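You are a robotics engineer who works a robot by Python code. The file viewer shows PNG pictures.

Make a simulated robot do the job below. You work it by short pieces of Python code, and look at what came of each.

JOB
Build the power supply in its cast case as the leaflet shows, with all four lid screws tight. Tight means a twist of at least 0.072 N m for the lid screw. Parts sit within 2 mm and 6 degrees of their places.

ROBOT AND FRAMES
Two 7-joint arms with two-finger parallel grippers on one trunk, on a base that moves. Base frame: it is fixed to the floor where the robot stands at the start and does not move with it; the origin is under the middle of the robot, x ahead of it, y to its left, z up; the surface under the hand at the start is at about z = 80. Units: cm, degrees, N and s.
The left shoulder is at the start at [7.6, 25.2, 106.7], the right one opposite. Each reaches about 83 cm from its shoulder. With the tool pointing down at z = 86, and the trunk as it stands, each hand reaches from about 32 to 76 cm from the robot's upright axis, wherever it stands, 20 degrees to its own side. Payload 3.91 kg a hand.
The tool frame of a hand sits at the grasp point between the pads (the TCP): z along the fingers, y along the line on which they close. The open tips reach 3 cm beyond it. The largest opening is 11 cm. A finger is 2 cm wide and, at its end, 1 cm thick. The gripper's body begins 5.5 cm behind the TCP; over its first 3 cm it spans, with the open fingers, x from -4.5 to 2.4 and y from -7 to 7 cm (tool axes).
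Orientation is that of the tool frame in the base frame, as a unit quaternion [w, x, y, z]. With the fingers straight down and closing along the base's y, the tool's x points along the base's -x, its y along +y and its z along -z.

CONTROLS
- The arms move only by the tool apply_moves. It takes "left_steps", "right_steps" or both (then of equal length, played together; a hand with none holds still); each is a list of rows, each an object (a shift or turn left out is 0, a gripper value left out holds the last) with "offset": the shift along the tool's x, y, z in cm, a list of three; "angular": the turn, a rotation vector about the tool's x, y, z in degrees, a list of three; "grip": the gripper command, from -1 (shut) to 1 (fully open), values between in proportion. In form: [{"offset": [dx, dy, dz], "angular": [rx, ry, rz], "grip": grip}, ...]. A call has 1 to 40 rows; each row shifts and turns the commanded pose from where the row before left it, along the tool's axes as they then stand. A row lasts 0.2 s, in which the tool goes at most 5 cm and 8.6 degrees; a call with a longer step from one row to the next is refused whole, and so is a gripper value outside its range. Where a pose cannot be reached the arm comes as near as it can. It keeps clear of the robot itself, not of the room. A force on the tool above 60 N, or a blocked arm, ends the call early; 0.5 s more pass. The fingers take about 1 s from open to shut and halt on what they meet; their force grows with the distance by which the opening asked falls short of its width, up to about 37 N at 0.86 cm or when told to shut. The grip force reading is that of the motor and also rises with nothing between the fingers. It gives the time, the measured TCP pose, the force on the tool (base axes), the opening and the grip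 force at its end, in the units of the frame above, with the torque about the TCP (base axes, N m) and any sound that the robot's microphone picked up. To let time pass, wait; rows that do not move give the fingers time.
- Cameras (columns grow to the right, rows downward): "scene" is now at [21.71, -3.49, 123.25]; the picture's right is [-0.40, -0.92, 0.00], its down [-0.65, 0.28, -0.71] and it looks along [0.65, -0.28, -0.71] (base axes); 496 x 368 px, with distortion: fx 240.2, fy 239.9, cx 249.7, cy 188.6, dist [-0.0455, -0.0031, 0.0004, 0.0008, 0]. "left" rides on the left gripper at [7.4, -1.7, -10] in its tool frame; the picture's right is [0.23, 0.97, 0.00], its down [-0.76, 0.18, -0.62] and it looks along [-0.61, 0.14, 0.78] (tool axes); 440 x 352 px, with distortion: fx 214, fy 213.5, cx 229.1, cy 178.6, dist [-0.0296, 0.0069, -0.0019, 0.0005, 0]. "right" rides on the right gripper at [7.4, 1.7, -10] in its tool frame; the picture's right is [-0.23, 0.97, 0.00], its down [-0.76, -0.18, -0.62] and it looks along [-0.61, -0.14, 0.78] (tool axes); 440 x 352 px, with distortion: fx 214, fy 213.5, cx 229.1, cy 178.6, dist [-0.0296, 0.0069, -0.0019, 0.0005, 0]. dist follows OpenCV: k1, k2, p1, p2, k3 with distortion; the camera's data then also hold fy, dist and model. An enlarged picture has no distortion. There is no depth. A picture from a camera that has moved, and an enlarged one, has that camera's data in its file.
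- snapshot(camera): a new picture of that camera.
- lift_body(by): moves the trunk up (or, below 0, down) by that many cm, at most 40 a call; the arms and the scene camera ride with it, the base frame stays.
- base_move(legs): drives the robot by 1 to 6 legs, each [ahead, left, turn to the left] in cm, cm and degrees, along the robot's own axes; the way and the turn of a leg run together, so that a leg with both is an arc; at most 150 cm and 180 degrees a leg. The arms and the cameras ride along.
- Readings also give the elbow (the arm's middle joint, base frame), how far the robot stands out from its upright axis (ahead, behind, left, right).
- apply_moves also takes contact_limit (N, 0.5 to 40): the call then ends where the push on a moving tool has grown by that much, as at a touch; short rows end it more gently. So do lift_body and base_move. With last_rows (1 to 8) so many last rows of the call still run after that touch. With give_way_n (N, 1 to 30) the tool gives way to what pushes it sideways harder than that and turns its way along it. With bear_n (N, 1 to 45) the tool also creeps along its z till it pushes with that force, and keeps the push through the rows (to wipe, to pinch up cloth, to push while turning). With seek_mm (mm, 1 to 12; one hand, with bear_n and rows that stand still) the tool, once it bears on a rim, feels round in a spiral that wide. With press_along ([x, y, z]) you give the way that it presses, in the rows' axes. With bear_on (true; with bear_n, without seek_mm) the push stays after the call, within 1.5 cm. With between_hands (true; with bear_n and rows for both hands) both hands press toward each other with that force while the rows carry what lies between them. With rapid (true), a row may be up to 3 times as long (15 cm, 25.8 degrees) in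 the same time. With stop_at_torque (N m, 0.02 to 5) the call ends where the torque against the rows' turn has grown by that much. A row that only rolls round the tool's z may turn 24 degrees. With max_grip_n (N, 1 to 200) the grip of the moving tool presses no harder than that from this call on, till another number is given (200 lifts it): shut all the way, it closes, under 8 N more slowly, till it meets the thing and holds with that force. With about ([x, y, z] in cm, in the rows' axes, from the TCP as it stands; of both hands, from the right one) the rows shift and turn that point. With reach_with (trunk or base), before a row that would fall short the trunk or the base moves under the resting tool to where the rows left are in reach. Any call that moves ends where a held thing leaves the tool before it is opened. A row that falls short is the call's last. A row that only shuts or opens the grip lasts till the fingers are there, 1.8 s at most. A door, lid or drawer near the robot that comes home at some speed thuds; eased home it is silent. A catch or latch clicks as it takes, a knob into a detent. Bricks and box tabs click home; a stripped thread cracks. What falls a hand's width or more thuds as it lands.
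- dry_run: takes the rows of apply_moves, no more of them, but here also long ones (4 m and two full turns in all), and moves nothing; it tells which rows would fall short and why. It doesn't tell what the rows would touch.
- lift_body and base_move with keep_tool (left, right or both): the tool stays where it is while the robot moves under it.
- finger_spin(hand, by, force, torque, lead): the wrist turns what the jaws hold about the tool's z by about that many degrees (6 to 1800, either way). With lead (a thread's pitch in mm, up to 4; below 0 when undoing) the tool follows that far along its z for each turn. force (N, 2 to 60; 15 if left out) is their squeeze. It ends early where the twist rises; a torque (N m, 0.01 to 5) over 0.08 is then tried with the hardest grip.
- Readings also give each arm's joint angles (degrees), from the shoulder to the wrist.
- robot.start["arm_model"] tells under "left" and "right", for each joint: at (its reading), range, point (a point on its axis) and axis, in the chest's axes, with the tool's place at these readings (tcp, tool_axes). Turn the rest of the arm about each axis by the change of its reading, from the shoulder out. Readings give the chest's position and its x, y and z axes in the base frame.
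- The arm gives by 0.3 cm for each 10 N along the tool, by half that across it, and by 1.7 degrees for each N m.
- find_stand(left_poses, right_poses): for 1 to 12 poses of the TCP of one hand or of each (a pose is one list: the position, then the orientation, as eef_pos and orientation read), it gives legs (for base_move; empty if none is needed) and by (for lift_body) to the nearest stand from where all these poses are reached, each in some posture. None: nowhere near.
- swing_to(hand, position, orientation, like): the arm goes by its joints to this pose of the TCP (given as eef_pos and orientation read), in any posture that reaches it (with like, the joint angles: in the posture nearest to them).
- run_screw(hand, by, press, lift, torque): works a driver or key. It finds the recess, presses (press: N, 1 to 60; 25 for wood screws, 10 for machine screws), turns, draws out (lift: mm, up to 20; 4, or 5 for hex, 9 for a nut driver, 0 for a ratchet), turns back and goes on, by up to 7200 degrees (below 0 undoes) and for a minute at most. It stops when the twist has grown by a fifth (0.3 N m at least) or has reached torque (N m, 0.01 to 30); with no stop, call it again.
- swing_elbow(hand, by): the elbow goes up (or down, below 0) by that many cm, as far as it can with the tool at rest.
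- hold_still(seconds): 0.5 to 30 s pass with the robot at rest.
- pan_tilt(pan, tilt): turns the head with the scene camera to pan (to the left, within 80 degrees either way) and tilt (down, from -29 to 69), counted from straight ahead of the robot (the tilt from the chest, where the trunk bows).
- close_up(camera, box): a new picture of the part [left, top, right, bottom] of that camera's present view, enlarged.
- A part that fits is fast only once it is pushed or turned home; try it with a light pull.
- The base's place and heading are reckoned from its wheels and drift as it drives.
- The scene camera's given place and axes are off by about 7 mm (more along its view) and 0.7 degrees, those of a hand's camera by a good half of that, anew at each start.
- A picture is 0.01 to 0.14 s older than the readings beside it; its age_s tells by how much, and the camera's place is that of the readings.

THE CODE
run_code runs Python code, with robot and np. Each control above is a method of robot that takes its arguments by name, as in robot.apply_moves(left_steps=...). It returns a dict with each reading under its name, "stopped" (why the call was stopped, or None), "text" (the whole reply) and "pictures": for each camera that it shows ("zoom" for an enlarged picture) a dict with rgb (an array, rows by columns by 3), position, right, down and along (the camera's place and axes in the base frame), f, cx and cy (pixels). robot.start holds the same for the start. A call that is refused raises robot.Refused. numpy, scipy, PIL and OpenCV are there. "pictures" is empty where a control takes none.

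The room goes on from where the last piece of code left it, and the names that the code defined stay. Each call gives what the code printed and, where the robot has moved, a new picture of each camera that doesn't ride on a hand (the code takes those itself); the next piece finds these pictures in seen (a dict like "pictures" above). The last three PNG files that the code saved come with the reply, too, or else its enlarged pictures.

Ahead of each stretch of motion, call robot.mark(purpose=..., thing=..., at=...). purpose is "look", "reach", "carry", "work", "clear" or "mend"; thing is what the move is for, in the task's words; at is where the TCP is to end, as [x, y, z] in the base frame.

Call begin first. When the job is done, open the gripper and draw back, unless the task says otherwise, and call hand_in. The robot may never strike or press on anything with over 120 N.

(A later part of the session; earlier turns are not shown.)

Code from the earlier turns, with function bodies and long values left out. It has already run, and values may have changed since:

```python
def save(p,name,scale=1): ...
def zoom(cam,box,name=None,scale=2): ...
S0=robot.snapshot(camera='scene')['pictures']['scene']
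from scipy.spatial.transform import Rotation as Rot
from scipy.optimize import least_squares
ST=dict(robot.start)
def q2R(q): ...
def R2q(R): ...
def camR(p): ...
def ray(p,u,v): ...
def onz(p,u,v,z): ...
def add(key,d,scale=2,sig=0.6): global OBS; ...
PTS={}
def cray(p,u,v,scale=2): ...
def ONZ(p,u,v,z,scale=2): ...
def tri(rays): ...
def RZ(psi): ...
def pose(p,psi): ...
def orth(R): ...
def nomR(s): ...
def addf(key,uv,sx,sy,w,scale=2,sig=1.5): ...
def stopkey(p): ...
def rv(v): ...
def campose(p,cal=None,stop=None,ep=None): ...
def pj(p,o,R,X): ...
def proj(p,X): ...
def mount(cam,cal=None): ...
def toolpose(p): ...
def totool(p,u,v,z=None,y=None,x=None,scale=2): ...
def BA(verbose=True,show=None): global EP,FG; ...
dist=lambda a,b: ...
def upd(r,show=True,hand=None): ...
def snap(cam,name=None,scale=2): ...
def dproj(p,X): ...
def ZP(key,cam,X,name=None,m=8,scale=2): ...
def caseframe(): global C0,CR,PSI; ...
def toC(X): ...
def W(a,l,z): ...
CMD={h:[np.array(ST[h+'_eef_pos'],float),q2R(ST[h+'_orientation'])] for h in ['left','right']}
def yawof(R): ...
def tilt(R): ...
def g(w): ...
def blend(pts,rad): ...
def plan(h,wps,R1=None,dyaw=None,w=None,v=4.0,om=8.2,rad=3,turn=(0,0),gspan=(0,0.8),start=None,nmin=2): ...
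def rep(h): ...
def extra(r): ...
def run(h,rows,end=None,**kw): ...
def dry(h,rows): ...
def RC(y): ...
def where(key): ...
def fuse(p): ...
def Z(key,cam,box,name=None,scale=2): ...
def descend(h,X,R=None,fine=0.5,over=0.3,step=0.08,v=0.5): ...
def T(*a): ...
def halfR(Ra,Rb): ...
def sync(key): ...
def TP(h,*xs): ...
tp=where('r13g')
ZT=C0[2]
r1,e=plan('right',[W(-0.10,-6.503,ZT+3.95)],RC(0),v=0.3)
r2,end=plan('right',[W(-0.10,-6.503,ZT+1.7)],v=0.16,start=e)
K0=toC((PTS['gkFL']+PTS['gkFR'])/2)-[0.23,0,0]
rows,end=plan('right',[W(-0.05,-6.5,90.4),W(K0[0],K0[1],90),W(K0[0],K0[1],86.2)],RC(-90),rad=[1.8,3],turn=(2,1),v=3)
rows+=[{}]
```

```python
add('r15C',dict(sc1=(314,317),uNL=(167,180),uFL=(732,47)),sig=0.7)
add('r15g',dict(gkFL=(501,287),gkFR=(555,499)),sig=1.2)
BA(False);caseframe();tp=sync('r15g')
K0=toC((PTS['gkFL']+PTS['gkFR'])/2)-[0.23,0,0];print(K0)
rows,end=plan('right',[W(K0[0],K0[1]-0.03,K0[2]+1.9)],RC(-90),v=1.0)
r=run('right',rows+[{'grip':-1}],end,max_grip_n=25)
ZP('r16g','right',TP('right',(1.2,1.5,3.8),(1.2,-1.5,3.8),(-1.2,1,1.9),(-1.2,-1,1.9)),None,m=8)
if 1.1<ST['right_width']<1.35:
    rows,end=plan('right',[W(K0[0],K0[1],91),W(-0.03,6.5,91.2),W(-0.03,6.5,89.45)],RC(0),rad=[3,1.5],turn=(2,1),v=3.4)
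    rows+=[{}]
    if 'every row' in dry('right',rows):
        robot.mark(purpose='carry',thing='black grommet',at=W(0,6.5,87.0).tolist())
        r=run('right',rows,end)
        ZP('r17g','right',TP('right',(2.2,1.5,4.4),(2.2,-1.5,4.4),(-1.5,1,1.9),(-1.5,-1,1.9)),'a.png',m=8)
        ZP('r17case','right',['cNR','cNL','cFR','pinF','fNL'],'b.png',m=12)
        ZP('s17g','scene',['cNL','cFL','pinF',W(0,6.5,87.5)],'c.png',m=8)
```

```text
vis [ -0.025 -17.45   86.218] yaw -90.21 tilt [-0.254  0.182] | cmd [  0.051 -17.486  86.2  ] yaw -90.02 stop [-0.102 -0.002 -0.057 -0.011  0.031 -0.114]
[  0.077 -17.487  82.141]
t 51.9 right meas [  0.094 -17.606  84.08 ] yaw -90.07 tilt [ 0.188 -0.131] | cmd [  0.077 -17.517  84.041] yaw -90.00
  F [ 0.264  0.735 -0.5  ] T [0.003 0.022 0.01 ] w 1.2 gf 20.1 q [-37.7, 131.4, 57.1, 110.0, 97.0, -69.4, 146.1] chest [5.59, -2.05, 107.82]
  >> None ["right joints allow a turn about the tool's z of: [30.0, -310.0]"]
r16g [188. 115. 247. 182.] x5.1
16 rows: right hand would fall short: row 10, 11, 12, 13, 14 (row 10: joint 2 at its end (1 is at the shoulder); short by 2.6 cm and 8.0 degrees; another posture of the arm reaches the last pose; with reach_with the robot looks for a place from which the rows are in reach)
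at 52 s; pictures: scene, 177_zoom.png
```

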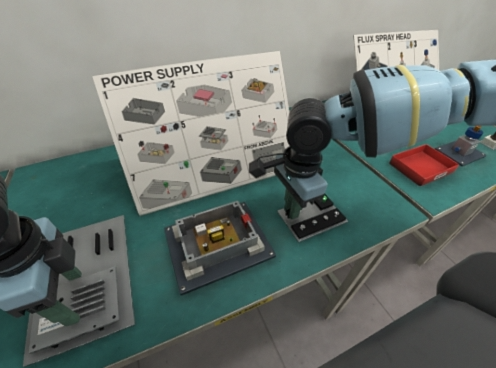

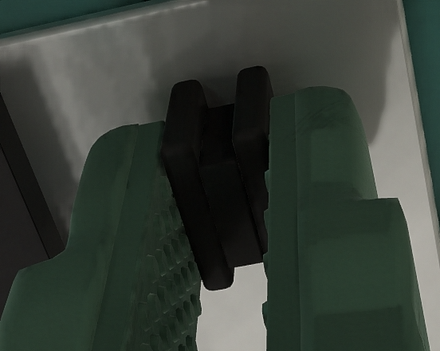

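```python
AM=robot.start['arm_model']
def FK(h,q,full=False):
    m=AM[h];R=np.eye(3);t=np.zeros(3);pts=[]
    for i in range(7):
        a=np.array(m['axis'][i]);a=a/np.linalg.norm(a);p=np.array(m['point'][i]);pts.append(R@p+t)
        Ri=rv(a*(q[i]-m['at'][i]));t=R@(p-Ri@p)+t;R=R@Ri
    Cx=np.array(ST['chest axes']).T;cp=np.array(ST['chest position'])
    P=cp+Cx@(R@np.array(m['tcp'])+t);TR=Cx@R@np.array(m['tool_axes']).T
    return (P,TR,[cp+Cx@p for p in pts]) if full else (P,TR)
q0=np.array(ST['right_joint angles']);P,TR,pts=FK('right',q0,True);print(P,ST['right_eef_pos'],yawof(TR)-PSI,pts[3],ST['right_elbow'])
def IK(h,p,R,qi,wq=0.003):
    rg=np.array(AM[h]['range'])
    def f(q):
        P,TR=FK(h,q);return np.r_[P-p,0.3*Rot.from_matrix(TR@R.T).as_rotvec(degrees=True),wq*(q-qi)]
    s=least_squares(f,np.clip(qi,rg[:,0]+1,rg[:,1]-1),bounds=(rg[:,0],rg[:,1]));return s.x,np.linalg.norm(s.fun[:6])
for tgt,y in [((0,-17.5,95),-90),((0,6.5,95),0),((0,6.5,87),0),((4.3,6,88.5),0),((-4.5,-26.5,84.3),0)]:
    for qi in [q0,np.array([125,25,-90,95,90,-90,60.]),np.array([125,25,-90,95,-90,90,60.]),np.array([60,25,-30,95,90,-90,60.])]:
        q,e=IK('right',W(*tgt),RC(y),qi);print(tgt,y,np.round(q),round(e,2),toC(FK('right',q,True)[2][3]))
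```

```text
[ 37.059 -41.591  84.091] [37.02, -41.71, 84.08] -90.0806615428066 [ 11.889 -56.097 113.546] [11.64, -56.0, 113.67]
(0, -17.5, 95) -90 [-27. 130.  63. 109. 108. -81. 143.] 0.0 [-20.674 -40.117 117.675]
(0, -17.5, 95) -90 [132.  53. -91. 109.  98. -95. 146.] 0.0 [-19.504 -41.202 110.803]
(0, -17.5, 95) -90 [127.  53. -84. 109. -84.  99. -33.] 0.0 [-19.212 -41.16  109.108]
(0, -17.5, 95) -90 [ 105.   47.  -54.  109.   86. -115.  147.] 0.0 [-17.779 -39.255 101.22 ]
(0, 6.5, 95) 0 [-49. 147.  90. 111.  98. -76.  78.] 6.55 [-12.368 -32.078 111.544]
(0, 6.5, 95) 0 [130.  16. -87.  95.  98. -94.  79.] 0.0 [ -8.99  -22.895 111.237]
(0, 6.5, 95) 0 [ 126.   16.  -83.   95.  -85.   98. -101.] 0.01 [ -8.766 -22.751 109.46 ]
(0, 6.5, 95) 0 [ 110.   11.  -63.   95.   80. -115.   78.] 0.0 [ -8.693 -20.352 101.508]
(0, 6.5, 87) 0 [-60. 147.  90. 112.  86. -74.  79.] 6.45 [-11.998 -32.079 105.692]
(0, 6.5, 87) 0 [122.  17. -91.  96.  90. -89.  79.] 0.0 [ -8.724 -23.095 106.708]
(0, 6.5, 87) 0 [ 122.   17.  -91.   96.  -90.   89. -101.] 0.01 [ -8.726 -23.103 106.739]
(0, 6.5, 87) 0 [  97.   10.  -60.   96.   66. -115.   73.] 0.0 [-10.715 -19.903  94.138]
(4.3, 6, 88.5) 0 [-58. 147.  90. 106.  88. -73.  73.] 7.14 [-11.978 -32.08  106.696]
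(4.3, 6, 88.5) 0 [123.  15. -90.  86.  91. -90.  71.] 0.0 [ -8.536 -22.068 107.472]
(4.3, 6, 88.5) 0 [ 123.   15.  -90.   86.  -89.   90. -109.] 0.01 [ -8.533 -22.078 107.235]
(4.3, 6, 88.5) 0 [ 100.    8.  -58.   86.   64. -115.   65.] 0.0 [ -9.994 -18.694  95.73 ]
(-4.5, -26.5, 84.3) 0 [-34. 113.  55. 117.  92. -74.  47.] 0.0 [-26.94  -46.065 111.426]
(-4.5, -26.5, 84.3) 0 [120.  70. -94. 117.  87. -85.  47.] 0.0 [-27.622 -46.742 106.127]
(-4.5, -26.5, 84.3) 0 [ 122.   70.  -96.  117.  -93.   85. -133.] 0.01 [-27.6   -46.736 106.398]
(-4.5, -26.5, 84.3) 0 [  70.   58.  -31.  117.   72. -110.   42.] 0.0 [-28.024 -43.883  93.455]
at 52 s; pictures: none, as the robot has not moved
```

```python
def swingpath(qa,qb,n=11):
    A_=FK('right',qa)[0];B_=FK('right',qb)[0];u=(B_-A_)/np.linalg.norm(B_-A_)
    for s in np.linspace(0,1,n):
        P,TR,pts=FK('right',qa+(qb-qa)*s,True);d=P-A_;k=np.clip(d@u,0,np.linalg.norm(B_-A_))
        print('%.1f'%s,toC(P),'dev %.1f'%np.linalg.norm(d-k*u),'tilt',tilt(TR).round(),'yaw %.0f'%(yawof(TR)-PSI),'elbow',toC(pts[3]).round(),'wrist',toC(pts[5]).round())
qa,_=IK('right',W(0,-17.5,92),RC(-90),q0);qb,_=IK('right',W(0,6.5,93),RC(0),np.array([128,16,-90,95,96,-92,79.]))
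print(qa,qb);swingpath(qa,qb)
print('leaflet top',T(('s0case',0,0),('s1case',0,0)) if 0 else '')
S1=snap('scene')
for a,b in [((457,123),(186,153)),((820,125),(562,103))]: print(toC(tri([cray(S0|{'t':0},*a),cray(S1,*b)])[0]))
```

```text
[-29.827 130.176  61.17  109.98  104.764 -78.108 143.787] [128.541  16.426 -89.211  95.246  96.521 -92.058  78.714]
0.0 [  0.  -17.5  92. ] dev 0.0 tilt [0. 0.] yaw -90 elbow [-20. -40. 117.] wrist [  0. -17. 111.]
0.1 [ -0.367 -28.85   94.689] dev 11.7 tilt [ 3. -2.] yaw -99 elbow [-27. -45. 118.] wrist [ -1. -28. 114.]
0.2 [ -3.086 -36.979  94.742] dev 19.9 tilt [5. 1.] yaw -106 elbow [-34. -48. 115.] wrist [ -5. -37. 114.]
0.3 [ -5.617 -40.598  91.881] dev 23.8 tilt [6. 8.] yaw -108 elbow [-38. -49. 110.] wrist [ -7. -43. 111.]
0.4 [ -6.065 -39.287  87.625] dev 23.0 tilt [ 6. 18.] yaw -104 elbow [-39. -49. 104.] wrist [ -8. -45. 106.]
0.5 [ -4.159 -33.559  84.223] dev 18.3 tilt [ 4. 27.] yaw -95 elbow [-36. -48.  98.] wrist [ -6. -42. 101.]
0.6 [ -1.169 -24.723  83.276] dev 11.4 tilt [-0. 33.] yaw -79 elbow [-30. -45.  94.] wrist [ -1. -36.  99.]
0.7 [  1.111 -14.586  84.895] dev 7.3 tilt [-6. 33.] yaw -59 elbow [-23. -41.  93.] wrist [  3. -26. 100.]
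0.8 [ 1.625 -5.051 87.876] dev 4.9 tilt [-10.  27.] yaw -37 elbow [-16. -35.  97.] wrist [  5. -14. 104.]
0.9 [ 0.758  2.292 90.748] dev 2.2 tilt [-9. 16.] yaw -17 elbow [-11. -29. 103.] wrist [  4.  -3. 109.]
1.0 [ 0.   6.5 93. ] dev 0.0 tilt [-0.  0.] yaw -0 elbow [ -9. -23. 111.] wrist [  0.   7. 112.]
leaflet top 
[ 29.948  14.088 106.186]
[ 31.209 -29.795 105.697]
at 52 s; pictures: none, as the robot has not moved
```

```python
def evalsw(qa,qb):
    Ps=np.array([FK('right',qa+(qb-qa)*s)[0] for s in np.linspace(0,1,17)]);A_,B_=Ps[0],Ps[-1];Ln=np.linalg.norm(B_-A_);u=(B_-A_)/Ln
    d=Ps-A_;k=np.clip(d@u,0,Ln);return np.linalg.norm(d-k[:,None]*u,axis=1).max(),min(A_[2],B_[2])-Ps[:,2].min(),Ps[:,2].min(),np.linalg.norm(np.diff(Ps,axis=0),axis=1).sum()
starts=[]
for a in (0,-6,-12):
  for l in (-17.5,-23,-28):
    for z in (92,97,102):
        q,e=IK('right',W(a,l,z),RC(-90),q0)
        if e<.1: starts.append(((a,l,z),q))
ends=[]
for z in (92,96,100):
    for q1,q3 in ((125,-88),(138,-102),(150,-118),(160,-135)):
        q,e=IK('right',W(0,6.5,z),RC(0),np.array([q1,16,q3,95,100,-85,79.]))
        if e<.1: ends.append((z,q))
out=[]
for s,qa in starts:
    for z,qb in ends:
        dev,sink,zm,Ln=evalsw(qa,qb);out.append((Ln+np.linalg.norm(np.array(s)-[0,-17.5,84])+z-89,s,z,np.round(qb),round(dev,1),round(sink,1),round(zm,1)))
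ok=[o for o in out if o[4]<18.5 and o[5]<4 and o[6]>91]
for o in sorted(ok,key=lambda o:o[0])[:12]: print(o)
print([o for o in out if o[1]==(0,-17.5,97)])
```

```text
(np.float64(75.44952747318763), (-12, -17.5, 97), 92, array([ 148.,   12., -115.,   96.,  115.,  -70.,   73.]), np.float64(10.9), np.float64(0.9), np.float64(91.1))
(np.float64(78.08505357785043), (-12, -17.5, 97), 96, array([ 146.,   15., -106.,   94.,  113.,  -80.,   74.]), np.float64(11.8), np.float64(3.9), np.float64(92.1))
(np.float64(78.24780368601961), (-12, -17.5, 97), 96, array([ 151.,   13., -113.,   94.,  119.,  -74.,   71.]), np.float64(10.9), np.float64(3.2), np.float64(92.8))
(np.float64(79.43371182789795), (-12, -23, 102), 92, array([ 142.,   14., -108.,   96.,  109.,  -76.,   76.]), np.float64(10.2), np.float64(0.0), np.float64(92.0))
(np.float64(80.58156330650058), (-12, -23, 102), 92, array([ 148.,   12., -115.,   96.,  115.,  -70.,   73.]), np.float64(9.3), np.float64(0.1), np.float64(91.9))
(np.float64(81.01365583409634), (-12, -17.5, 102), 92, array([ 142.,   14., -108.,   96.,  109.,  -76.,   76.]), np.float64(12.9), np.float64(0.0), np.float64(92.0))
(np.float64(81.5383040982), (-12, -17.5, 102), 92, array([ 136.,   16., -100.,   96.,  103.,  -83.,   77.]), np.float64(14.0), np.float64(0.4), np.float64(91.6))
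(np.float64(81.67970833357927), (-12, -17.5, 102), 92, array([ 148.,   12., -115.,   96.,  115.,  -70.,   73.]), np.float64(12.1), np.float64(0.1), np.float64(91.9))
(np.float64(81.83868826486915), (-12, -17.5, 97), 100, array([ 154.,   13., -111.,   92.,  122.,  -78.,   70.]), np.float64(11.1), np.float64(2.8), np.float64(94.2))
(np.float64(81.88265083574532), (-12, -28, 102), 92, array([ 142.,   14., -108.,   96.,  109.,  -76.,   76.]), np.float64(9.6), np.float64(0.9), np.float64(91.1))
(np.float64(82.14146785939181), (-12, -17.5, 97), 100, array([ 149.,   15., -103.,   92.,  116.,  -84.,   73.]), np.float64(11.9), np.float64(3.3), np.float64(93.7))
(np.float64(82.21982561051362), (-12, -23, 102), 96, array([ 146.,   15., -106.,   94.,  113.,  -80.,   74.]), np.float64(9.5), np.float64(2.2), np.float64(93.8))
[(np.float64(96.06024041515312), (0, -17.5, 97), 92, array([129.,  16., -91.,  96.,  97., -90.,  79.]), np.float64(24.0), np.float64(7.2), np.float64(84.8)), (np.float64(93.84168754783593), (0, -17.5, 97), 92, array([ 136.,   16., -100.,   96.,  103.,  -83.,   77.]), np.float64(23.2), np.float64(6.3), np.float64(85.7)), (np.float64(92.33282202365359), (0, -17.5, 97), 92, array([ 142.,   14., -108.,   96.,  109.,  -76.,   76.]), np.float64(22.5), np.float64(5.6), np.float64(86.4)), (np.float64(92.23498980414149), (0, -17.5, 97), 92, array([ 148.,   12., -115.,   96.,  115.,  -70.,   73.]), np.float64(21.8), np.float64(4.8), np.float64(87.2)), (np.float64(99.74241461889369), (0, -17.5, 97), 96, array([132.,  16., -89.,  94., 100., -93.,  78.]), np.float64(23.7), np.float64(8.9), np.float64(87.1)), (np.float64(97.54316468771017), (0, -17.5, 97), 96, array([139.,  16., -97.,  94., 106., -87.,  76.]), np.float64(23.1), np.float64(8.1), np.float64(87.9)), (np.float64(95.77171365531194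), (0, -17.5, 97), 96, array([ 146.,   15., -106.,   94.,  113.,  -80.,   74.]), np.float64(22.3), np.float64(7.3), np.float64(88.7)), (np.float64(95.2757033745234), (0, -17.5, 97), 96, array([ 151.,   13., -113.,   94.,  119.,  -74.,   71.]), np.float64(21.6), np.float64(6.7), np.float64(89.3)), (np.float64(104.07329513672155), (0, -17.5, 97), 100, array([136.,  16., -86.,  92., 103., -97.,  77.]), np.float64(23.8), np.float64(7.9), np.float64(89.1)), (np.float64(101.91336264907608), (0, -17.5, 97), 100, array([142.,  16., -95.,  92., 109., -90.,  75.]), np.float64(23.1), np.float64(7.1), np.float64(89.9)), (np.float64(100.03427865773824), (0, -17.5, 97), 100, array([ 149.,   15., -103.,   92.,  116.,  -84.,   73.]), np.float64(22.4), np.float64(6.4), np.float64(90.6)), (np.float64(99.09749643507584), (0, -17.5, 97), 100, array([ 154.,   13., -111.,   92.,  122.,  -78.,   70.]), np.float64(21.7), np.float64(6.0), np.float64(91.0))]
at 52 s; pictures: none, as the robot has not moved
```

```python
rows,end=plan('right',[W(K0[0],K0[1],88),W(-12,-17.5,98.5)],RC(-90),rad=3)
qa,_=IK('right',end[0],end[1],q0);qb,_=IK('right',W(0,6.5,95.5),RC(0),np.array([146,16,-112,95,100,-85,79.]));print(qb);swingpath(qa,qb)
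if 'every row' in dry('right',rows):
    robot.mark(purpose='carry',thing='black grommet',at=W(0,6.5,87.0).tolist())
    r=run('right',rows,end)
    try:
        r=upd(robot.swing_to(hand='right',position=W(-0.03,6.5,95.5).tolist(),orientation=R2q(RC(0)),like=[float(x) for x in qb]),show=False)
        CMD['right']=[W(-0.03,6.5,95.5),RC(0)];rep('right');extra(r)
    except robot.Refused as e: print('refused',e)
```

```text
[ 142.96    15.095 -102.954   94.339  109.841  -81.713   75.211]
0.0 [-11.999 -17.5    98.5  ] dev 0.0 tilt [-0.  0.] yaw -90 elbow [-27. -44. 118.] wrist [-12. -17. 118.]
0.1 [-10.84  -23.851  99.236] dev 6.5 tilt [2. 5.] yaw -97 elbow [-33. -47. 116.] wrist [-12. -25. 118.]
0.2 [-10.44  -28.128  98.36 ] dev 10.7 tilt [ 5. 13.] yaw -101 elbow [-37. -49. 112.] wrist [-12. -32. 117.]
0.3 [ -9.524 -29.308  96.153] dev 12.3 tilt [ 6. 23.] yaw -99 elbow [-39. -50. 106.] wrist [-12. -37. 113.]
0.4 [ -7.468 -26.959  93.786] dev 11.5 tilt [ 6. 32.] yaw -92 elbow [-37. -49. 100.] wrist [ -9. -38. 109.]
0.5 [ -4.715 -21.409  92.504] dev 10.2 tilt [ 2. 39.] yaw -80 elbow [-32. -47.  96.] wrist [ -5. -34. 106.]
0.6 [ -2.413 -13.727  92.751] dev 8.4 tilt [-4. 41.] yaw -63 elbow [-25. -43.  95.] wrist [ -1. -27. 106.]
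0.7 [-1.477 -5.512 93.89 ] dev 5.0 tilt [-10.  38.] yaw -44 elbow [-19. -39.  97.] wrist [  2. -18. 108.]
0.8 [-1.72   1.471 94.788] dev 1.5 tilt [-13.  30.] yaw -26 elbow [-13. -34. 102.] wrist [  3.  -8. 110.]
0.9 [-1.769  5.742 94.968] dev 1.4 tilt [-10.  16.] yaw -11 elbow [-10. -28. 110.] wrist [  2.   0. 113.]
1.0 [-0.   6.5 95.5] dev 0.0 tilt [-0.  0.] yaw -0 elbow [-11. -22. 118.] wrist [  0.   7. 115.]
8 rows: every row is in reach
t 53.8 right meas [-12.073 -17.372  98.5  ] yaw -90.07 tilt [ 0.253 -0.038] | cmd [-12.  -17.5  98.5] yaw -90.00
  F [ 0.616 -0.521  0.7  ] T [ 0.012  0.026 -0.03 ] w 1.2 gf 20.1 q [-16.3, 118.5, 65.7, 132.5, 112.5, -87.2, 156.0] chest [5.59, -2.04, 107.78]
  >> None ["right joints allow a turn about the tool's z of: [20.0, -330.0]"]
refused it found no way there; nothing moved
at 54 s; pictures: scene
```

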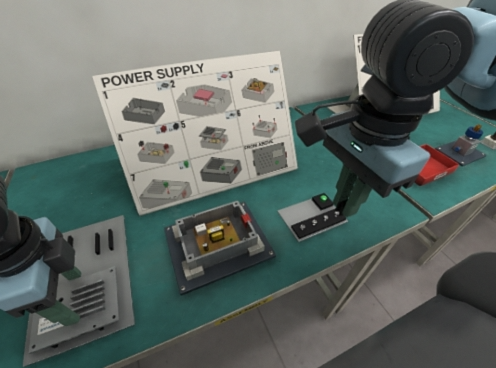

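```python
qa=np.array(ST['right_joint angles'])
done=False
for tgt,y in [((0,6.5,94),0),((0,6.5,98),0),((0,3,95),0),((-2,0,95),0),((-4,-3,96),-20),((-6,-8,96),-40)]:
    for q1,q3 in ((146,-112),(160,-135),(130,-92)):
        qb,e=IK('right',W(*tgt),RC(y),np.array([q1,20,q3,100,100,-85,79.-y]))
        dev,sink,zm,Ln=evalsw(qa,qb)
        if zm<91 or e>.1: continue
        try:
            r=upd(robot.swing_to(hand='right',position=W(*tgt).tolist(),orientation=R2q(RC(y)),like=[float(x) for x in qb]),show=False)
            CMD['right']=[W(*tgt),RC(y)];print('OK',tgt,y,qb);rep('right');extra(r);done=True;break
        except robot.Refused as ex: print('refused',tgt,y,np.round(qb),round(dev,1),round(sink,1),ex)
    if done: break
```

```text
refused (0, 6.5, 94) 0 [ 142.   15. -104.   95.  108.  -81.   76.] 12.4 2.1 it found no way there; nothing moved
refused (0, 6.5, 94) 0 [ 149.   13. -113.   95.  116.  -73.   72.] 11.2 1.1 it found no way there; nothing moved
refused (0, 6.5, 98) 0 [ 145.   15. -101.   93.  112.  -84.   74.] 12.4 4.4 it found no way there; nothing moved
refused (0, 6.5, 98) 0 [ 153.   13. -111.   93.  120.  -77.   71.] 11.2 3.5 it found no way there; nothing moved
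refused (0, 6.5, 98) 0 [136.  16. -90.  93. 104. -93.  77.] 13.6 5.5 it found no way there; nothing moved
refused (0, 3, 95) 0 [ 143.   21. -104.   99.  109.  -81.   74.] 12.1 2.4 it found no way there; nothing moved
refused (0, 3, 95) 0 [ 151.   18. -115.   99.  117.  -73.   70.] 10.9 1.5 it found no way there; nothing moved
refused (0, 3, 95) 0 [134.  22. -92.  99. 101. -91.  76.] 13.2 3.5 it found no way there; nothing moved
refused (-2, 0, 95) 0 [ 145.   27. -105.  106.  109.  -81.   75.] 11.2 1.7 it found no way there; nothing moved
refused (-2, 0, 95) 0 [ 154.   23. -116.  106.  116.  -72.   71.] 10.1 0.8 it found no way there; nothing moved
refused (-2, 0, 95) 0 [134.  28. -92. 106. 101. -91.  78.] 12.4 2.7 it found no way there; nothing moved
refused (-4, -3, 96) -20 [ 147.   32. -105.  113.  109.  -81.   96.] 10.6 1.7 it found no way there; nothing moved
refused (-4, -3, 96) -20 [ 157.   29. -117.  112.  116.  -72.   92.] 9.5 0.9 it found no way there; nothing moved
refused (-4, -3, 96) -20 [135.  34. -91. 113. 103. -92.  98.] 11.7 2.6 it found no way there; nothing moved
refused (-6, -8, 96) -40 [ 149.   42. -107.  120.  109.  -82.  113.] 10.3 1.4 it found no way there; nothing moved
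refused (-6, -8, 96) -40 [ 161.   38. -121.  120.  115.  -72.  109.] 9.2 0.8 it found no way there; nothing moved
refused (-6, -8, 96) -40 [136.  43. -91. 120. 103. -93. 116.] 11.2 2.1 it found no way there; nothing moved
at 54 s; pictures: scene
```

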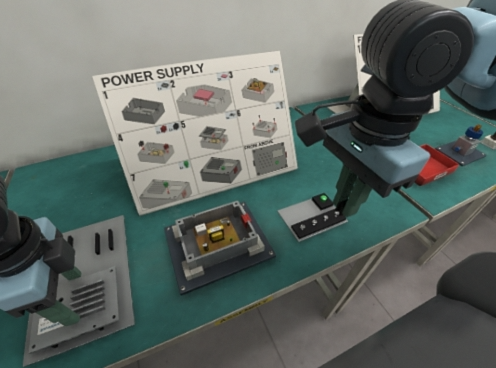

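```python
def evalsw2(qa,qb):
    F=[FK('right',qa+(qb-qa)*s,True) for s in np.linspace(0,1,17)]
    return max(np.degrees(np.arccos(-f[1][2,2].clip(-1,1))) for f in F),min(f[2][3][2] for f in F)
cands=[]
for tgt,y in [((0,6.5,100),0),((-6,0,100),-20),((-6,-8,100),-40),((-12,-5,98),-40),((-12,-10,98),-50),((-12,-10,102),-50),((-12,-17.5,98.5),-60),((-12,-17.5,102),-60),((-14,-24,98.5),-60),((-14,-30,98.5),-60),((-14,-36,98.5),-60)]:
    for q1,q3 in ((168,-135),(150,-112),(130,-92),(105,-65)):
        qb,e=IK('right',W(*tgt),RC(y),np.array([q1,50,q3,120,100,-85,75.-y]))
        if e<.1:
            a=evalsw(qa,qb);b=evalsw2(qa,qb);cands.append((tgt,y,qb,a,b));print(tgt,y,np.round(qb),np.round(a,1),np.round(b))
```

```text
(0, 6.5, 100) 0 [ 154.   13. -110.   92.  122.  -79.   70.] [11.3  3.4 95.3 53.4] [51. 96.]
(0, 6.5, 100) 0 [ 146.   15. -100.   92.  114.  -86.   74.] [12.5  4.2 94.4 54.1] [47. 96.]
(0, 6.5, 100) 0 [138.  16. -89.  92. 106. -94.  77.] [13.6  5.2 93.5 56.4] [43. 95.]
(0, 6.5, 100) 0 [ 127.   14.  -75.   92.   96. -106.   79.] [15.2  6.7 91.9 60.8] [38. 93.]
(-6, 0, 100) -20 [ 160.   26. -112.  112.  121.  -75.   95.] [ 9.2  1.5 97.2 41.9] [45. 99.]
(-6, 0, 100) -20 [ 151.   28. -101.  112.  115.  -84.   99.] [10.   2.1 96.5 41.2] [40. 99.]
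(-6, 0, 100) -20 [140.  29. -89. 112. 108. -94. 103.] [11.1  2.9 95.7 42.7] [36. 98.]
(-6, 0, 100) -20 [ 126.   27.  -72.  112.  101. -107.  107.] [12.4  4.3 94.3 46.4] [31. 96.]
(-6, -8, 100) -40 [ 164.   38. -117.  117.  119.  -78.  108.] [ 9.4  1.8 96.9 35.3] [ 38. 102.]
(-6, -8, 100) -40 [ 153.   42. -104.  117.  113.  -86.  112.] [10.3  2.1 96.6 34.2] [ 33. 102.]
(-6, -8, 100) -40 [140.  43. -88. 117. 108. -96. 116.] [11.2  2.6 96.1 35.3] [ 28. 101.]
(-6, -8, 100) -40 [ 124.   40.  -69.  117.  102. -109.  119.] [12.5  3.4 95.3 38.3] [23. 98.]
(-12, -5, 98) -40 [ 165.   36. -116.  129.  119.  -72.  120.] [ 8.   0.6 97.4 35.1] [ 39. 102.]
(-12, -5, 98) -40 [ 153.   39. -103.  129.  113.  -81.  125.] [ 8.7  1.2 96.8 32.9] [ 34. 101.]
(-12, -5, 98) -40 [140.  40. -89. 129. 109. -92. 129.] [ 9.6  2.  96.  33.2] [ 29. 100.]
(-12, -5, 98) -40 [ 123.   38.  -70.  129.  104. -105.  133.] [10.7  3.1 94.9 36.1] [25. 98.]
(-12, -10, 98) -50 [ 168.   45. -120.  132.  117.  -75.  124.] [ 8.4  1.  97.  30.8] [ 34. 103.]
(-12, -10, 98) -50 [ 154.   49. -105.  132.  113.  -84.  129.] [ 9.2  1.4 96.6 28.7] [ 28. 103.]
(-12, -10, 98) -50 [140.  50. -88. 132. 109. -94. 132.] [10.   1.9 96.1 29. ] [ 24. 102.]
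(-12, -10, 98) -50 [ 121.   47.  -67.  132.  104. -107.  136.] [10.9  2.7 95.3 31.4] [ 20. 100.]
(-12, -10, 102) -50 [ 170.   46. -115.  128.  122.  -80.  122.] [ 8.7  0.  98.7 29.6] [ 34. 104.]
(-12, -10, 102) -50 [ 158.   48. -102.  128.  118.  -88.  127.] [ 9.3  0.2 98.5 28.5] [ 30. 104.]
(-12, -10, 102) -50 [144.  49. -85. 128. 114. -97. 131.] [10.   0.4 98.2 29.1] [ 25. 103.]
(-12, -10, 102) -50 [ 126.   46.  -65.  128.  110. -109.  137.] [10.9  1.1 97.6 31.3] [ 22. 100.]
(-12, -17.5, 98.5) -60 [ 170.   60. -122.  132.  114.  -84.  124.] [10.   2.  96.5 25.8] [ 24. 106.]
(-12, -17.5, 98.5) -60 [ 157.   63. -107.  132.  111.  -90.  127.] [10.6  1.9 96.6 24.5] [ 20. 106.]
(-12, -17.5, 98.5) -60 [139.  64. -87. 132. 108. -98. 130.] [11.2  1.9 96.6 24.5] [ 16. 105.]
(-12, -17.5, 98.5) -60 [ 118.   61.  -62.  132.  105. -109.  133.] [11.8  2.  96.5 25.7] [ 12. 103.]
(-12, -17.5, 102) -60 [ 170.   60. -116.  130.  118.  -89.  124.] [10.3  0.3 98.4 25.4] [ 24. 106.]
(-12, -17.5, 102) -60 [ 160.   62. -104.  130.  116.  -94.  126.] [10.7  0.2 98.5 24.7] [ 21. 106.]
(-12, -17.5, 102) -60 [ 143.   62.  -84.  130.  113. -102.  130.] [11.3  0.  98.6 24.7] [ 17. 105.]
(-12, -17.5, 102) -60 [ 122.   59.  -60.  130.  110. -112.  134.] [11.9  0.1 98.5 25.8] [ 14. 103.]
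(-14, -24, 98.5) -60 [ 170.   75. -119.  134.  110.  -95.  116.] [ 5.9  1.7 96.8 22.6] [ 14. 108.]
(-14, -24, 98.5) -60 [ 159.   77. -107.  134.  109.  -98.  118.] [ 6.1  1.5 97.  22. ] [ 12. 108.]
(-14, -24, 98.5) -60 [ 139.   77.  -85.  134.  108. -102.  119.] [ 6.2  1.2 97.3 21.4] [  9. 107.]
(-14, -24, 98.5) -60 [ 114.   75.  -58.  134.  106. -109.  121.] [ 6.2  0.9 97.6 21. ] [  6. 106.]
(-14, -30, 98.5) -60 [ 170.   85. -118.  130.  106. -103.  106.] [ 4.   1.2 97.3 23.5] [  7. 108.]
(-14, -30, 98.5) -60 [ 158.   85. -106.  130.  106. -104.  106.] [ 3.9  1.  97.5 22.8] [  6. 108.]
(-14, -30, 98.5) -60 [ 138.   86.  -85.  130.  105. -105.  106.] [ 3.7  0.6 97.9 21.7] [  6. 108.]
(-14, -30, 98.5) -60 [ 112.   85.  -58.  130.  104. -108.  107.] [ 3.2  0.2 98.3 20.2] [  6. 107.]
(-14, -36, 98.5) -60 [ 170.   92. -116.  124.  101. -109.   94.] [ 3.9  0.6 97.9 27. ] [  9. 107.]
(-14, -36, 98.5) -60 [ 157.   92. -104.  124.  102. -108.   94.] [ 3.7  0.4 98.1 25.9] [  9. 107.]
(-14, -36, 98.5) -60 [ 137.   92.  -84.  124.  102. -108.   94.] [ 3.5  0.1 98.4 24.4] [  9. 108.]
(-14, -36, 98.5) -60 [ 111.   92.  -59.  124.  102. -107.   93.] [ 3.2  0.  98.5 22.6] [  8. 108.]
at 54 s; pictures: none, as the robot has not moved
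```

```python
done=False
for tgt,y,qb,a,b in cands:
    if qb[5]<-107 or qb[0]>160 or a[2]<92: continue
    try:
        r=upd(robot.swing_to(hand='right',position=W(*tgt).tolist(),orientation=R2q(RC(y)),like=[float(x) for x in qb]),show=False)
        CMD['right']=[W(*tgt),RC(y)];print('OK',tgt,y,qb,b);rep('right');extra(r);done=True;break
    except robot.Refused as ex: print('refused',tgt,y,np.round(qb),np.round(b),ex)
```

```text
refused (0, 6.5, 100) 0 [ 154.   13. -110.   92.  122.  -79.   70.] [51. 96.] it found no way there; nothing moved
refused (0, 6.5, 100) 0 [ 146.   15. -100.   92.  114.  -86.   74.] [47. 96.] it found no way there; nothing moved
refused (0, 6.5, 100) 0 [138.  16. -89.  92. 106. -94.  77.] [43. 95.] it found no way there; nothing moved
refused (-6, 0, 100) -20 [ 151.   28. -101.  112.  115.  -84.   99.] [40. 99.] it found no way there; nothing moved
refused (-6, 0, 100) -20 [140.  29. -89. 112. 108. -94. 103.] [36. 98.] it found no way there; nothing moved
refused (-6, 0, 100) -20 [ 126.   27.  -72.  112.  101. -107.  107.] [31. 96.] it found no way there; nothing moved
refused (-6, -8, 100) -40 [ 153.   42. -104.  117.  113.  -86.  112.] [ 33. 102.] it found no way there; nothing moved
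refused (-6, -8, 100) -40 [140.  43. -88. 117. 108. -96. 116.] [ 28. 101.] it found no way there; nothing moved
refused (-12, -5, 98) -40 [ 153.   39. -103.  129.  113.  -81.  125.] [ 34. 101.] it found no way there; nothing moved
refused (-12, -5, 98) -40 [140.  40. -89. 129. 109. -92. 129.] [ 29. 100.] it found no way there; nothing moved
refused (-12, -5, 98) -40 [ 123.   38.  -70.  129.  104. -105.  133.] [25. 98.] it found no way there; nothing moved
refused (-12, -10, 98) -50 [ 154.   49. -105.  132.  113.  -84.  129.] [ 28. 103.] it found no way there; nothing moved
refused (-12, -10, 98) -50 [140.  50. -88. 132. 109. -94. 132.] [ 24. 102.] it found no way there; nothing moved
refused (-12, -10, 98) -50 [ 121.   47.  -67.  132.  104. -107.  136.] [ 20. 100.] it found no way there; nothing moved
refused (-12, -10, 102) -50 [ 158.   48. -102.  128.  118.  -88.  127.] [ 30. 104.] it found no way there; nothing moved
refused (-12, -10, 102) -50 [144.  49. -85. 128. 114. -97. 131.] [ 25. 103.] it found no way there; nothing moved
refused (-12, -17.5, 98.5) -60 [ 157.   63. -107.  132.  111.  -90.  127.] [ 20. 106.] it found no way there; nothing moved
refused (-12, -17.5, 98.5) -60 [139.  64. -87. 132. 108. -98. 130.] [ 16. 105.] it found no way there; nothing moved
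refused (-12, -17.5, 102) -60 [ 143.   62.  -84.  130.  113. -102.  130.] [ 17. 105.] it found no way there; nothing moved
refused (-14, -24, 98.5) -60 [ 159.   77. -107.  134.  109.  -98.  118.] [ 12. 108.] it found no way there; nothing moved
refused (-14, -24, 98.5) -60 [ 139.   77.  -85.  134.  108. -102.  119.] [  9. 107.] it found no way there; nothing moved
OK (-14, -30, 98.5) -60 [ 158.268   85.44  -105.521  130.118  105.735 -103.86   105.95 ] (np.float64(6.4051692705358345), np.float64(107.70905467434862))
t 60.6 right meas [-14.053 -30.037  98.58 ] yaw -60.23 tilt [-0.147 -0.068] | cmd [-14.  -30.   98.5] yaw -60.00
  F [-0.856  1.178  0.4  ] T [-0.003  0.009  0.01 ] w 1.2 gf 19.6 q [94.7, 83.2, -39.5, 130.2, 103.3, -110.0, 107.8] chest [5.54, -1.94, 108.01]
at 61 s; pictures: scene
```

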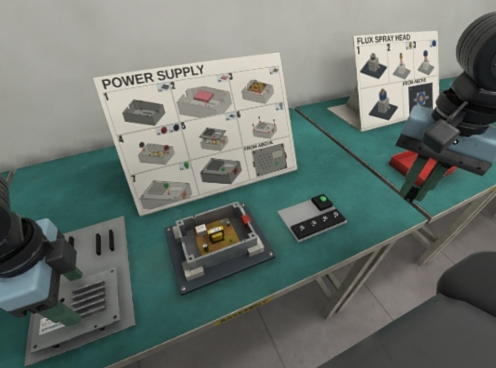

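```python
rows,end=plan('right',[W(-0.03,6.5,92.5),W(-0.03,6.5,89.45)],RC(0),rad=2.8,turn=(0,2),v=4)
rows+=[{}]
if 'every row' in dry('right',rows):
    r=run('right',rows,end)
    ZP('r17g','right',TP('right',(2.2,1.5,4.4),(2.2,-1.5,4.4),(-1.5,1,1.9),(-1.5,-1,1.9)),'a.png',m=8)
    ZP('r17case','right',['cNR','cNL','cFR','pinF','fNL'],'b.png',m=12)
    ZP('s17g','scene',['cNL','cFL','pinF',W(0,6.5,87.5)],'c.png',m=8)
```

```text
15 rows: every row is in reach
t 64.0 right meas [ 0.024  6.457 89.35 ] yaw 0.00 tilt [ 0.02  -0.113] | cmd [-0.03  6.5  89.45] yaw 0.00
  F [-0.025 -0.222  0.8  ] T [0.032 0.001 0.   ] w 1.2 gf 20.1 q [117.8, 16.2, -82.9, 95.8, 86.8, -96.3, 78.9] chest [5.49, -1.98, 108.07]
  >> None ["right joints allow a turn about the tool's z of: [90.0, -250.0]"]
r17g [185.  96. 249. 185.] x3.9
r17case [ 23.   1. 244. 217.] x1.6
s17g [171. 207. 202. 267.] x6.1
at 64 s; pictures: scene, a.png, b.png, c.png
```

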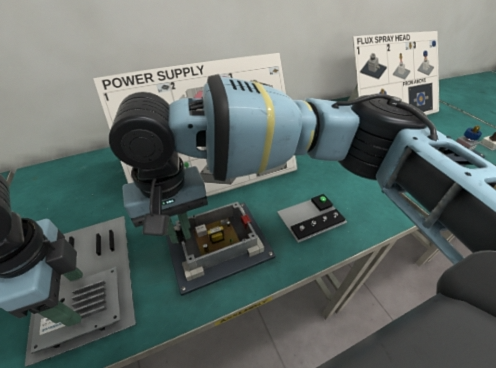

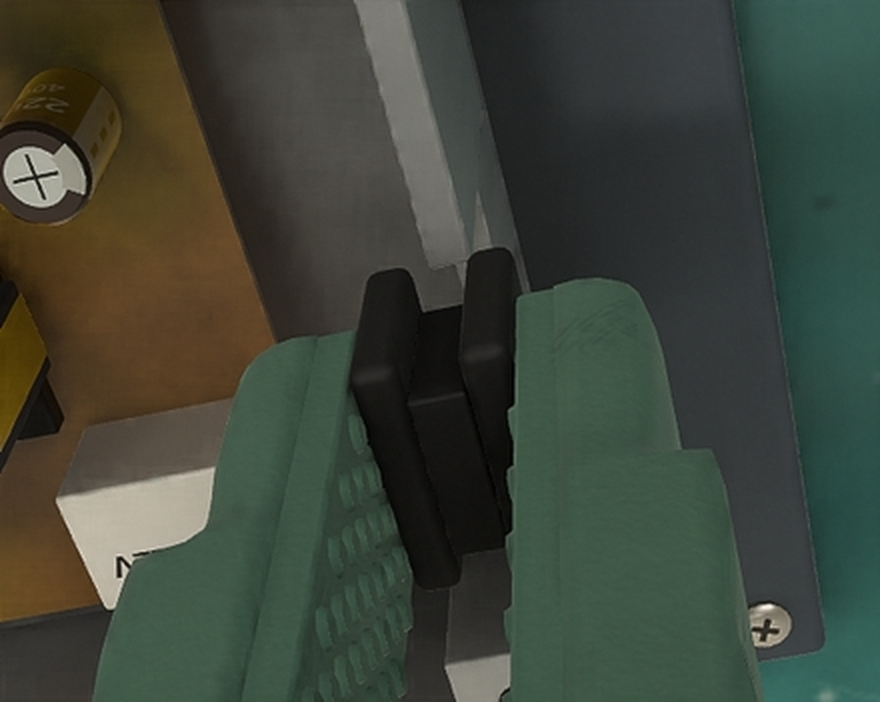

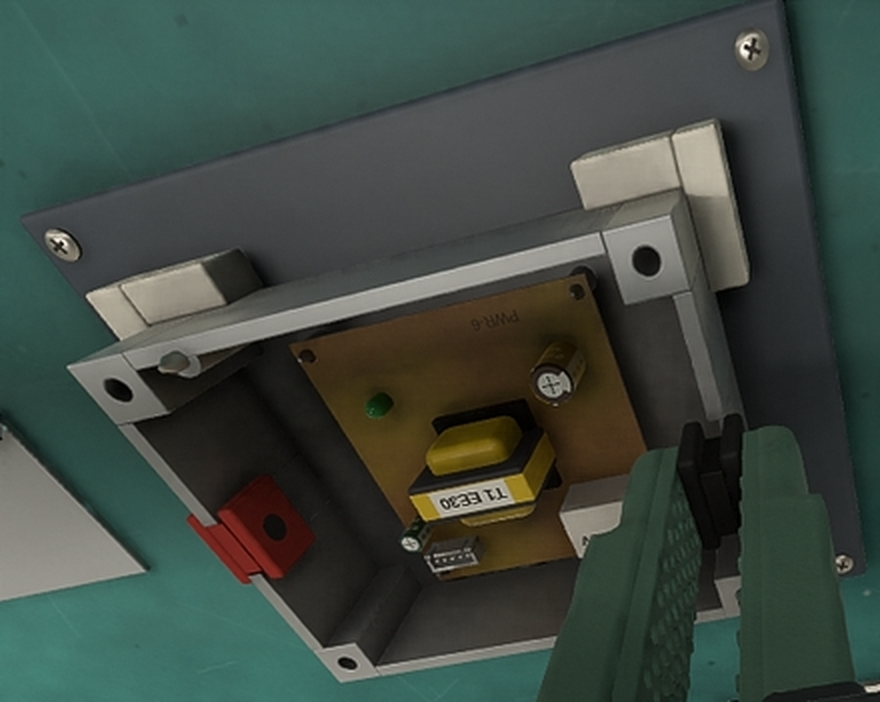

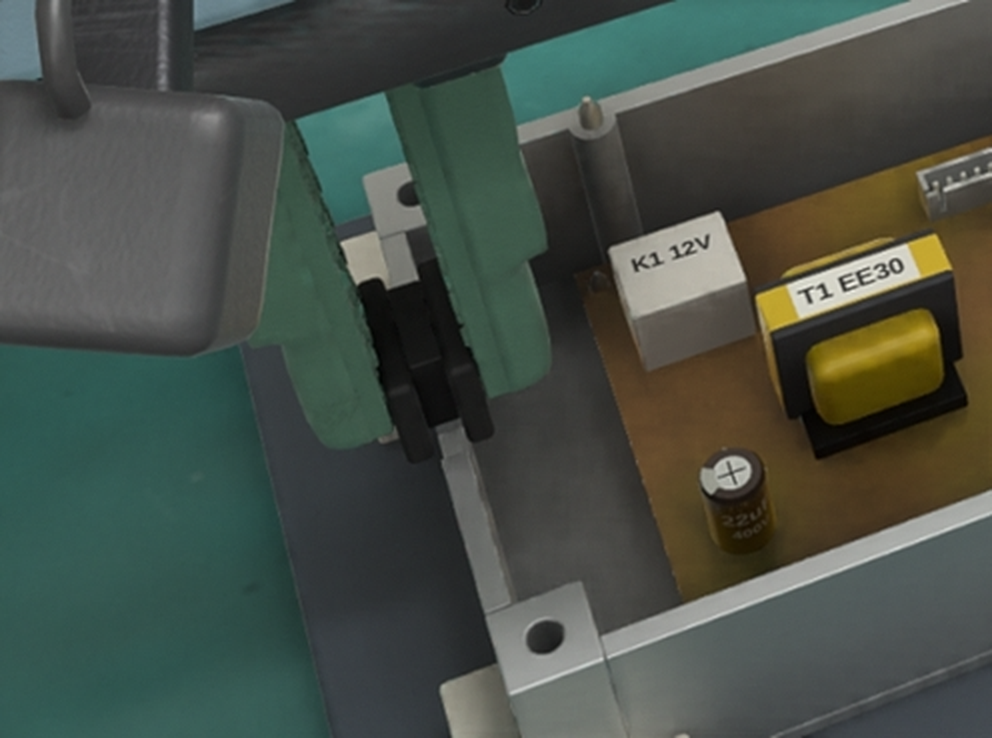

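```python
add('r17case',dict(cNR=(118,390.5),cNL=(646.5,261),cFR=(347.5,663.5),fNR=(60,246),fNL=(753,49),pinN=(160,367),capB2=(551.5,385),capG2=(411,543)),sig=0.6)
add('r17g',dict(fFL=(767,630),capB2=(35,176),nLi=(430,268),nLo=(470,260),x17a=(409,402),x17b=(464,392),x17c=(421,314),x17d=(460,556)),sig=0.8)
add('s17g',dict(cNL=(545.5,636),pinF=(587,98),capB2=(731.5,472),nLi=(470,450),nLo=(444,460),x17a=(441,358),x17b=(410,368),x17c=(459,418),x17d=(419,281)),sig=0.8)
BA();caseframe();tp=where('r17g')
for n in ['nLo','nLi','x17a','x17b','x17c','x17d']: print(n,toC(n),tp[1].T@(PTS[n]-tp[0]))
print([totool('r17g',*uv,z=1.9) for uv in [(409,402),(464,392),(460,556)]],totool('r17g',421,314,z=3.5))
```

```text
chi2 288.4 1094 414 {'scene': array([ 0.064,  0.725, -0.002,  0.596,  0.406, -0.078]), 'left': array([-0.446,  0.081,  0.252,  0.211,  0.086, -0.377]), 'right': array([ 0.539,  0.003,  0.409,  0.389,  0.266, -0.334])} EP [-0.072 -0.031  0.136] FG [0.981 0.068 2.988]
  outlier ('s0A', 'pNR') [-1.711  0.6  ]
  outlier ('r0A', 'pNR') [0.371 2.423]
  outlier ('l0case', 'bFL') [-2.649  0.045]
vis [ 0.001  6.482 89.401] yaw 0.11 tilt [-0.097  0.012] | cmd [-0.031  6.505 89.45 ] yaw -0.00 stop [ 0.011  0.048  0.006  0.042 -0.018  0.002]
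nLo [-0.766  6.67  85.04 ] [0.759 0.188 4.362]
nLi [-0.755  6.291 85.021] [ 0.749 -0.191  4.381]
x17a [-0.777  6.253 87.45 ] [ 0.775 -0.228  1.952]
x17b [-0.774  6.698 87.458] [0.771 0.217 1.944]
x17c [-0.782  6.272 85.95 ] [ 0.777 -0.21   3.452]
x17d [ 0.86   6.249 87.26 ] [-0.863 -0.236  2.139]
[array([ 0.803, -0.218,  1.9  ]), array([0.795, 0.224, 1.9  ]), array([-0.707, -0.188,  1.9  ])] [ 0.751 -0.222  3.5  ]
at 64 s; pictures: none, as the robot has not moved
```

```python
sync('r17g');ZT=C0[2];print(ZT)
r1,e=plan('right',[W(0.03,6.495,ZT+3.95)],RC(0),v=0.3)
r2,end=plan('right',[W(0.03,6.495,ZT+1.7)],v=0.18,start=e)
r=run('right',r1+r2,end,contact_limit=7);print(len(r1),len(r2))
ZP('r18g','right',TP('right',(2.2,1.5,4.4),(2.2,-1.5,4.4),(-1.5,1,1.9),(-1.5,-1,1.9)),'a.png',m=8)
ZP('s18g','scene',['cNL','cFL','pinF',W(0,6.5,87.5)],'c.png',m=8);
```

```text
vis [ 0.001  6.482 89.401] yaw 0.11 tilt [-0.097  0.012] | cmd [-0.031  6.505 89.45 ] yaw -0.00 stop [ 0.011  0.048  0.006  0.042 -0.018  0.002]
85.13447788236203
t 68.0 right meas [-0.016  6.597 87.16 ] yaw 0.00 tilt [ 0.02  -0.113] | cmd [ 0.03   6.495 86.834] yaw 0.00
  F [ 0.249 -0.974  4.4  ] T [-0.016  0.015  0.03 ] w 1.19 gf 19.9 q [115.5, 16.2, -84.2, 95.6, 84.5, -94.6, 78.6] chest [5.47, -1.97, 108.08]
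  >> None ["right joints allow a turn about the tool's z of: [100.0, -250.0]"]
3 16
r18g [184.  97. 249. 187.] x3.9
s18g [172. 207. 202. 267.] x6.1
at 68 s; pictures: scene, a.png, c.png
```

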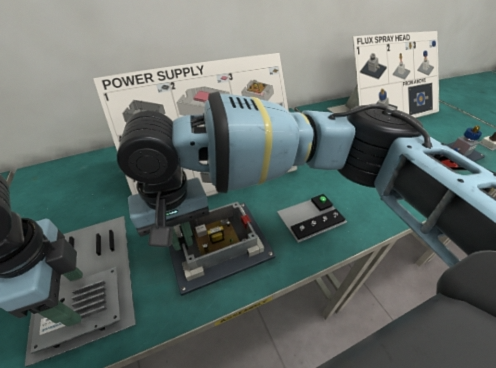

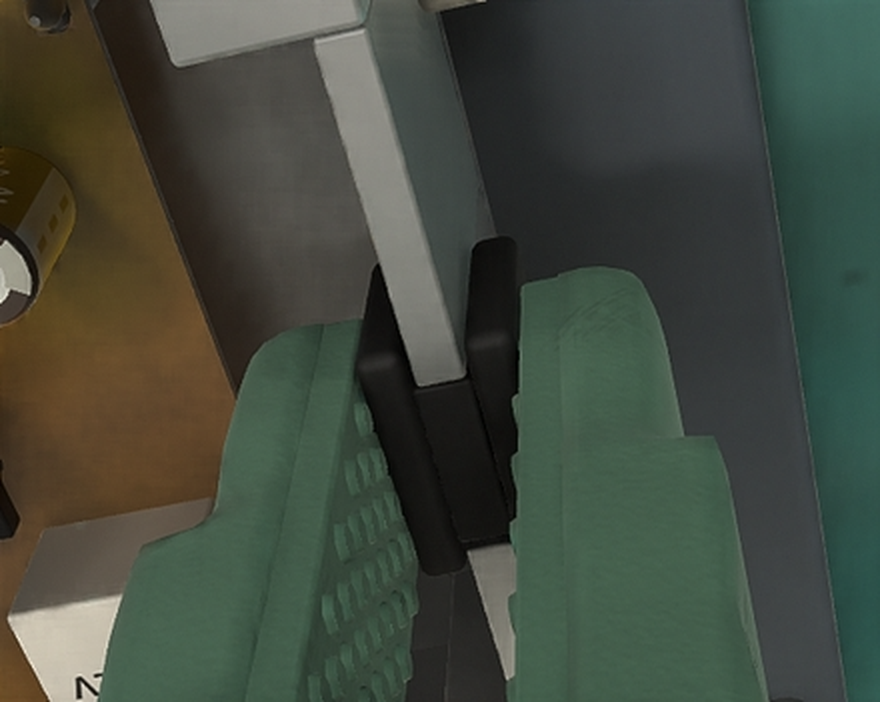

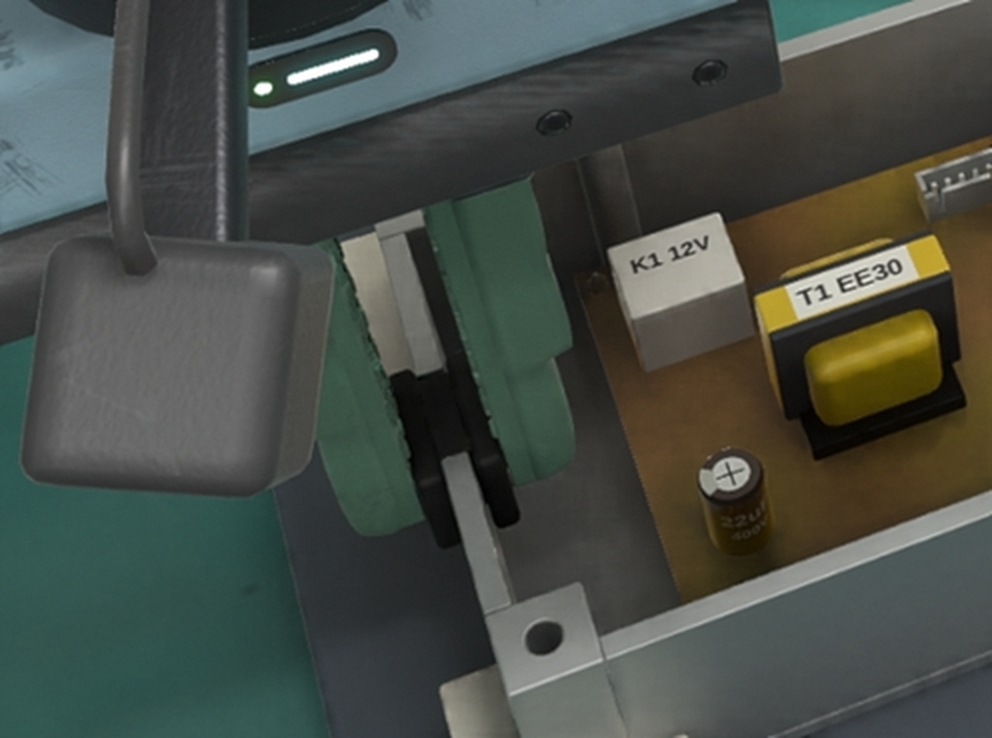

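```python
robot.mark(purpose='clear',thing='black grommet',at=W(0,6.5,91).tolist())
r=run('right',[{'grip':g(2.1)}],CMD['right'])
S4=toC('sc4')
rows,end=plan('right',[W(0.03,6.5,91),W(S4[0],S4[1],90.5),W(S4[0],S4[1],85.9)],RC(0),rad=[2,3],v=4)
rows+=[{}]
if 'every row' in dry('right',rows):
    robot.mark(purpose='reach',thing='lid screw',at=W(S4[0],S4[1],85.9).tolist())
    r=run('right',rows,end)
    ZP('r19s','right',['sc4','sc3'],'a.png',m=14)
    ZP('r19C','right',['sc1','sc4','uNR','uNL','uFL'],'b.png',m=10)
    ZP('s19case','scene',['cFL','cFR','cNL','cNR'],'c.png',m=8)
```

```text
t 69.0 right meas [-0.016  6.597 87.16 ] yaw 0.00 tilt [ 0.02  -0.113] | cmd [ 0.03   6.495 86.834] yaw 0.00
  F [-0.103  0.282 -0.1  ] T [-0.01   0.028  0.04 ] w 2.1 gf 0.1 q [115.5, 16.2, -84.2, 95.6, 84.5, -94.7, 78.6] chest [5.49, -1.98, 108.07]
  >> None ['left_mean force: [0.15, -0.09, -0.17]', 'right_mean force: [0.21, -0.22, -0.13]', "right joints allow a turn about the tool's z of: [100.0, -250.0]"]
15 rows: every row is in reach
t 72.1 right meas [ -4.587 -26.514  86.01 ] yaw 0.00 tilt [-0.113 -0.02 ] | cmd [ -4.498 -26.47   85.9  ] yaw 0.00
  F [ 0.145  0.479 -0.1  ] T [ 0.022 -0.003 -0.02 ] w 2.1 gf 0.0 q [109.1, 70.2, -79.0, 117.4, 85.9, -91.2, 46.5] chest [5.53, -2.01, 108.03]
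  >> None ["right joints allow a turn about the tool's z of: [120.0, -210.0]"]
r19s [207. 118. 276. 155.] x6.3
r19C [178.  59. 387. 186.] x2.1
s19case [172. 196. 261. 267.] x5.2
at 72 s; pictures: scene, a.png, b.png, c.png
```

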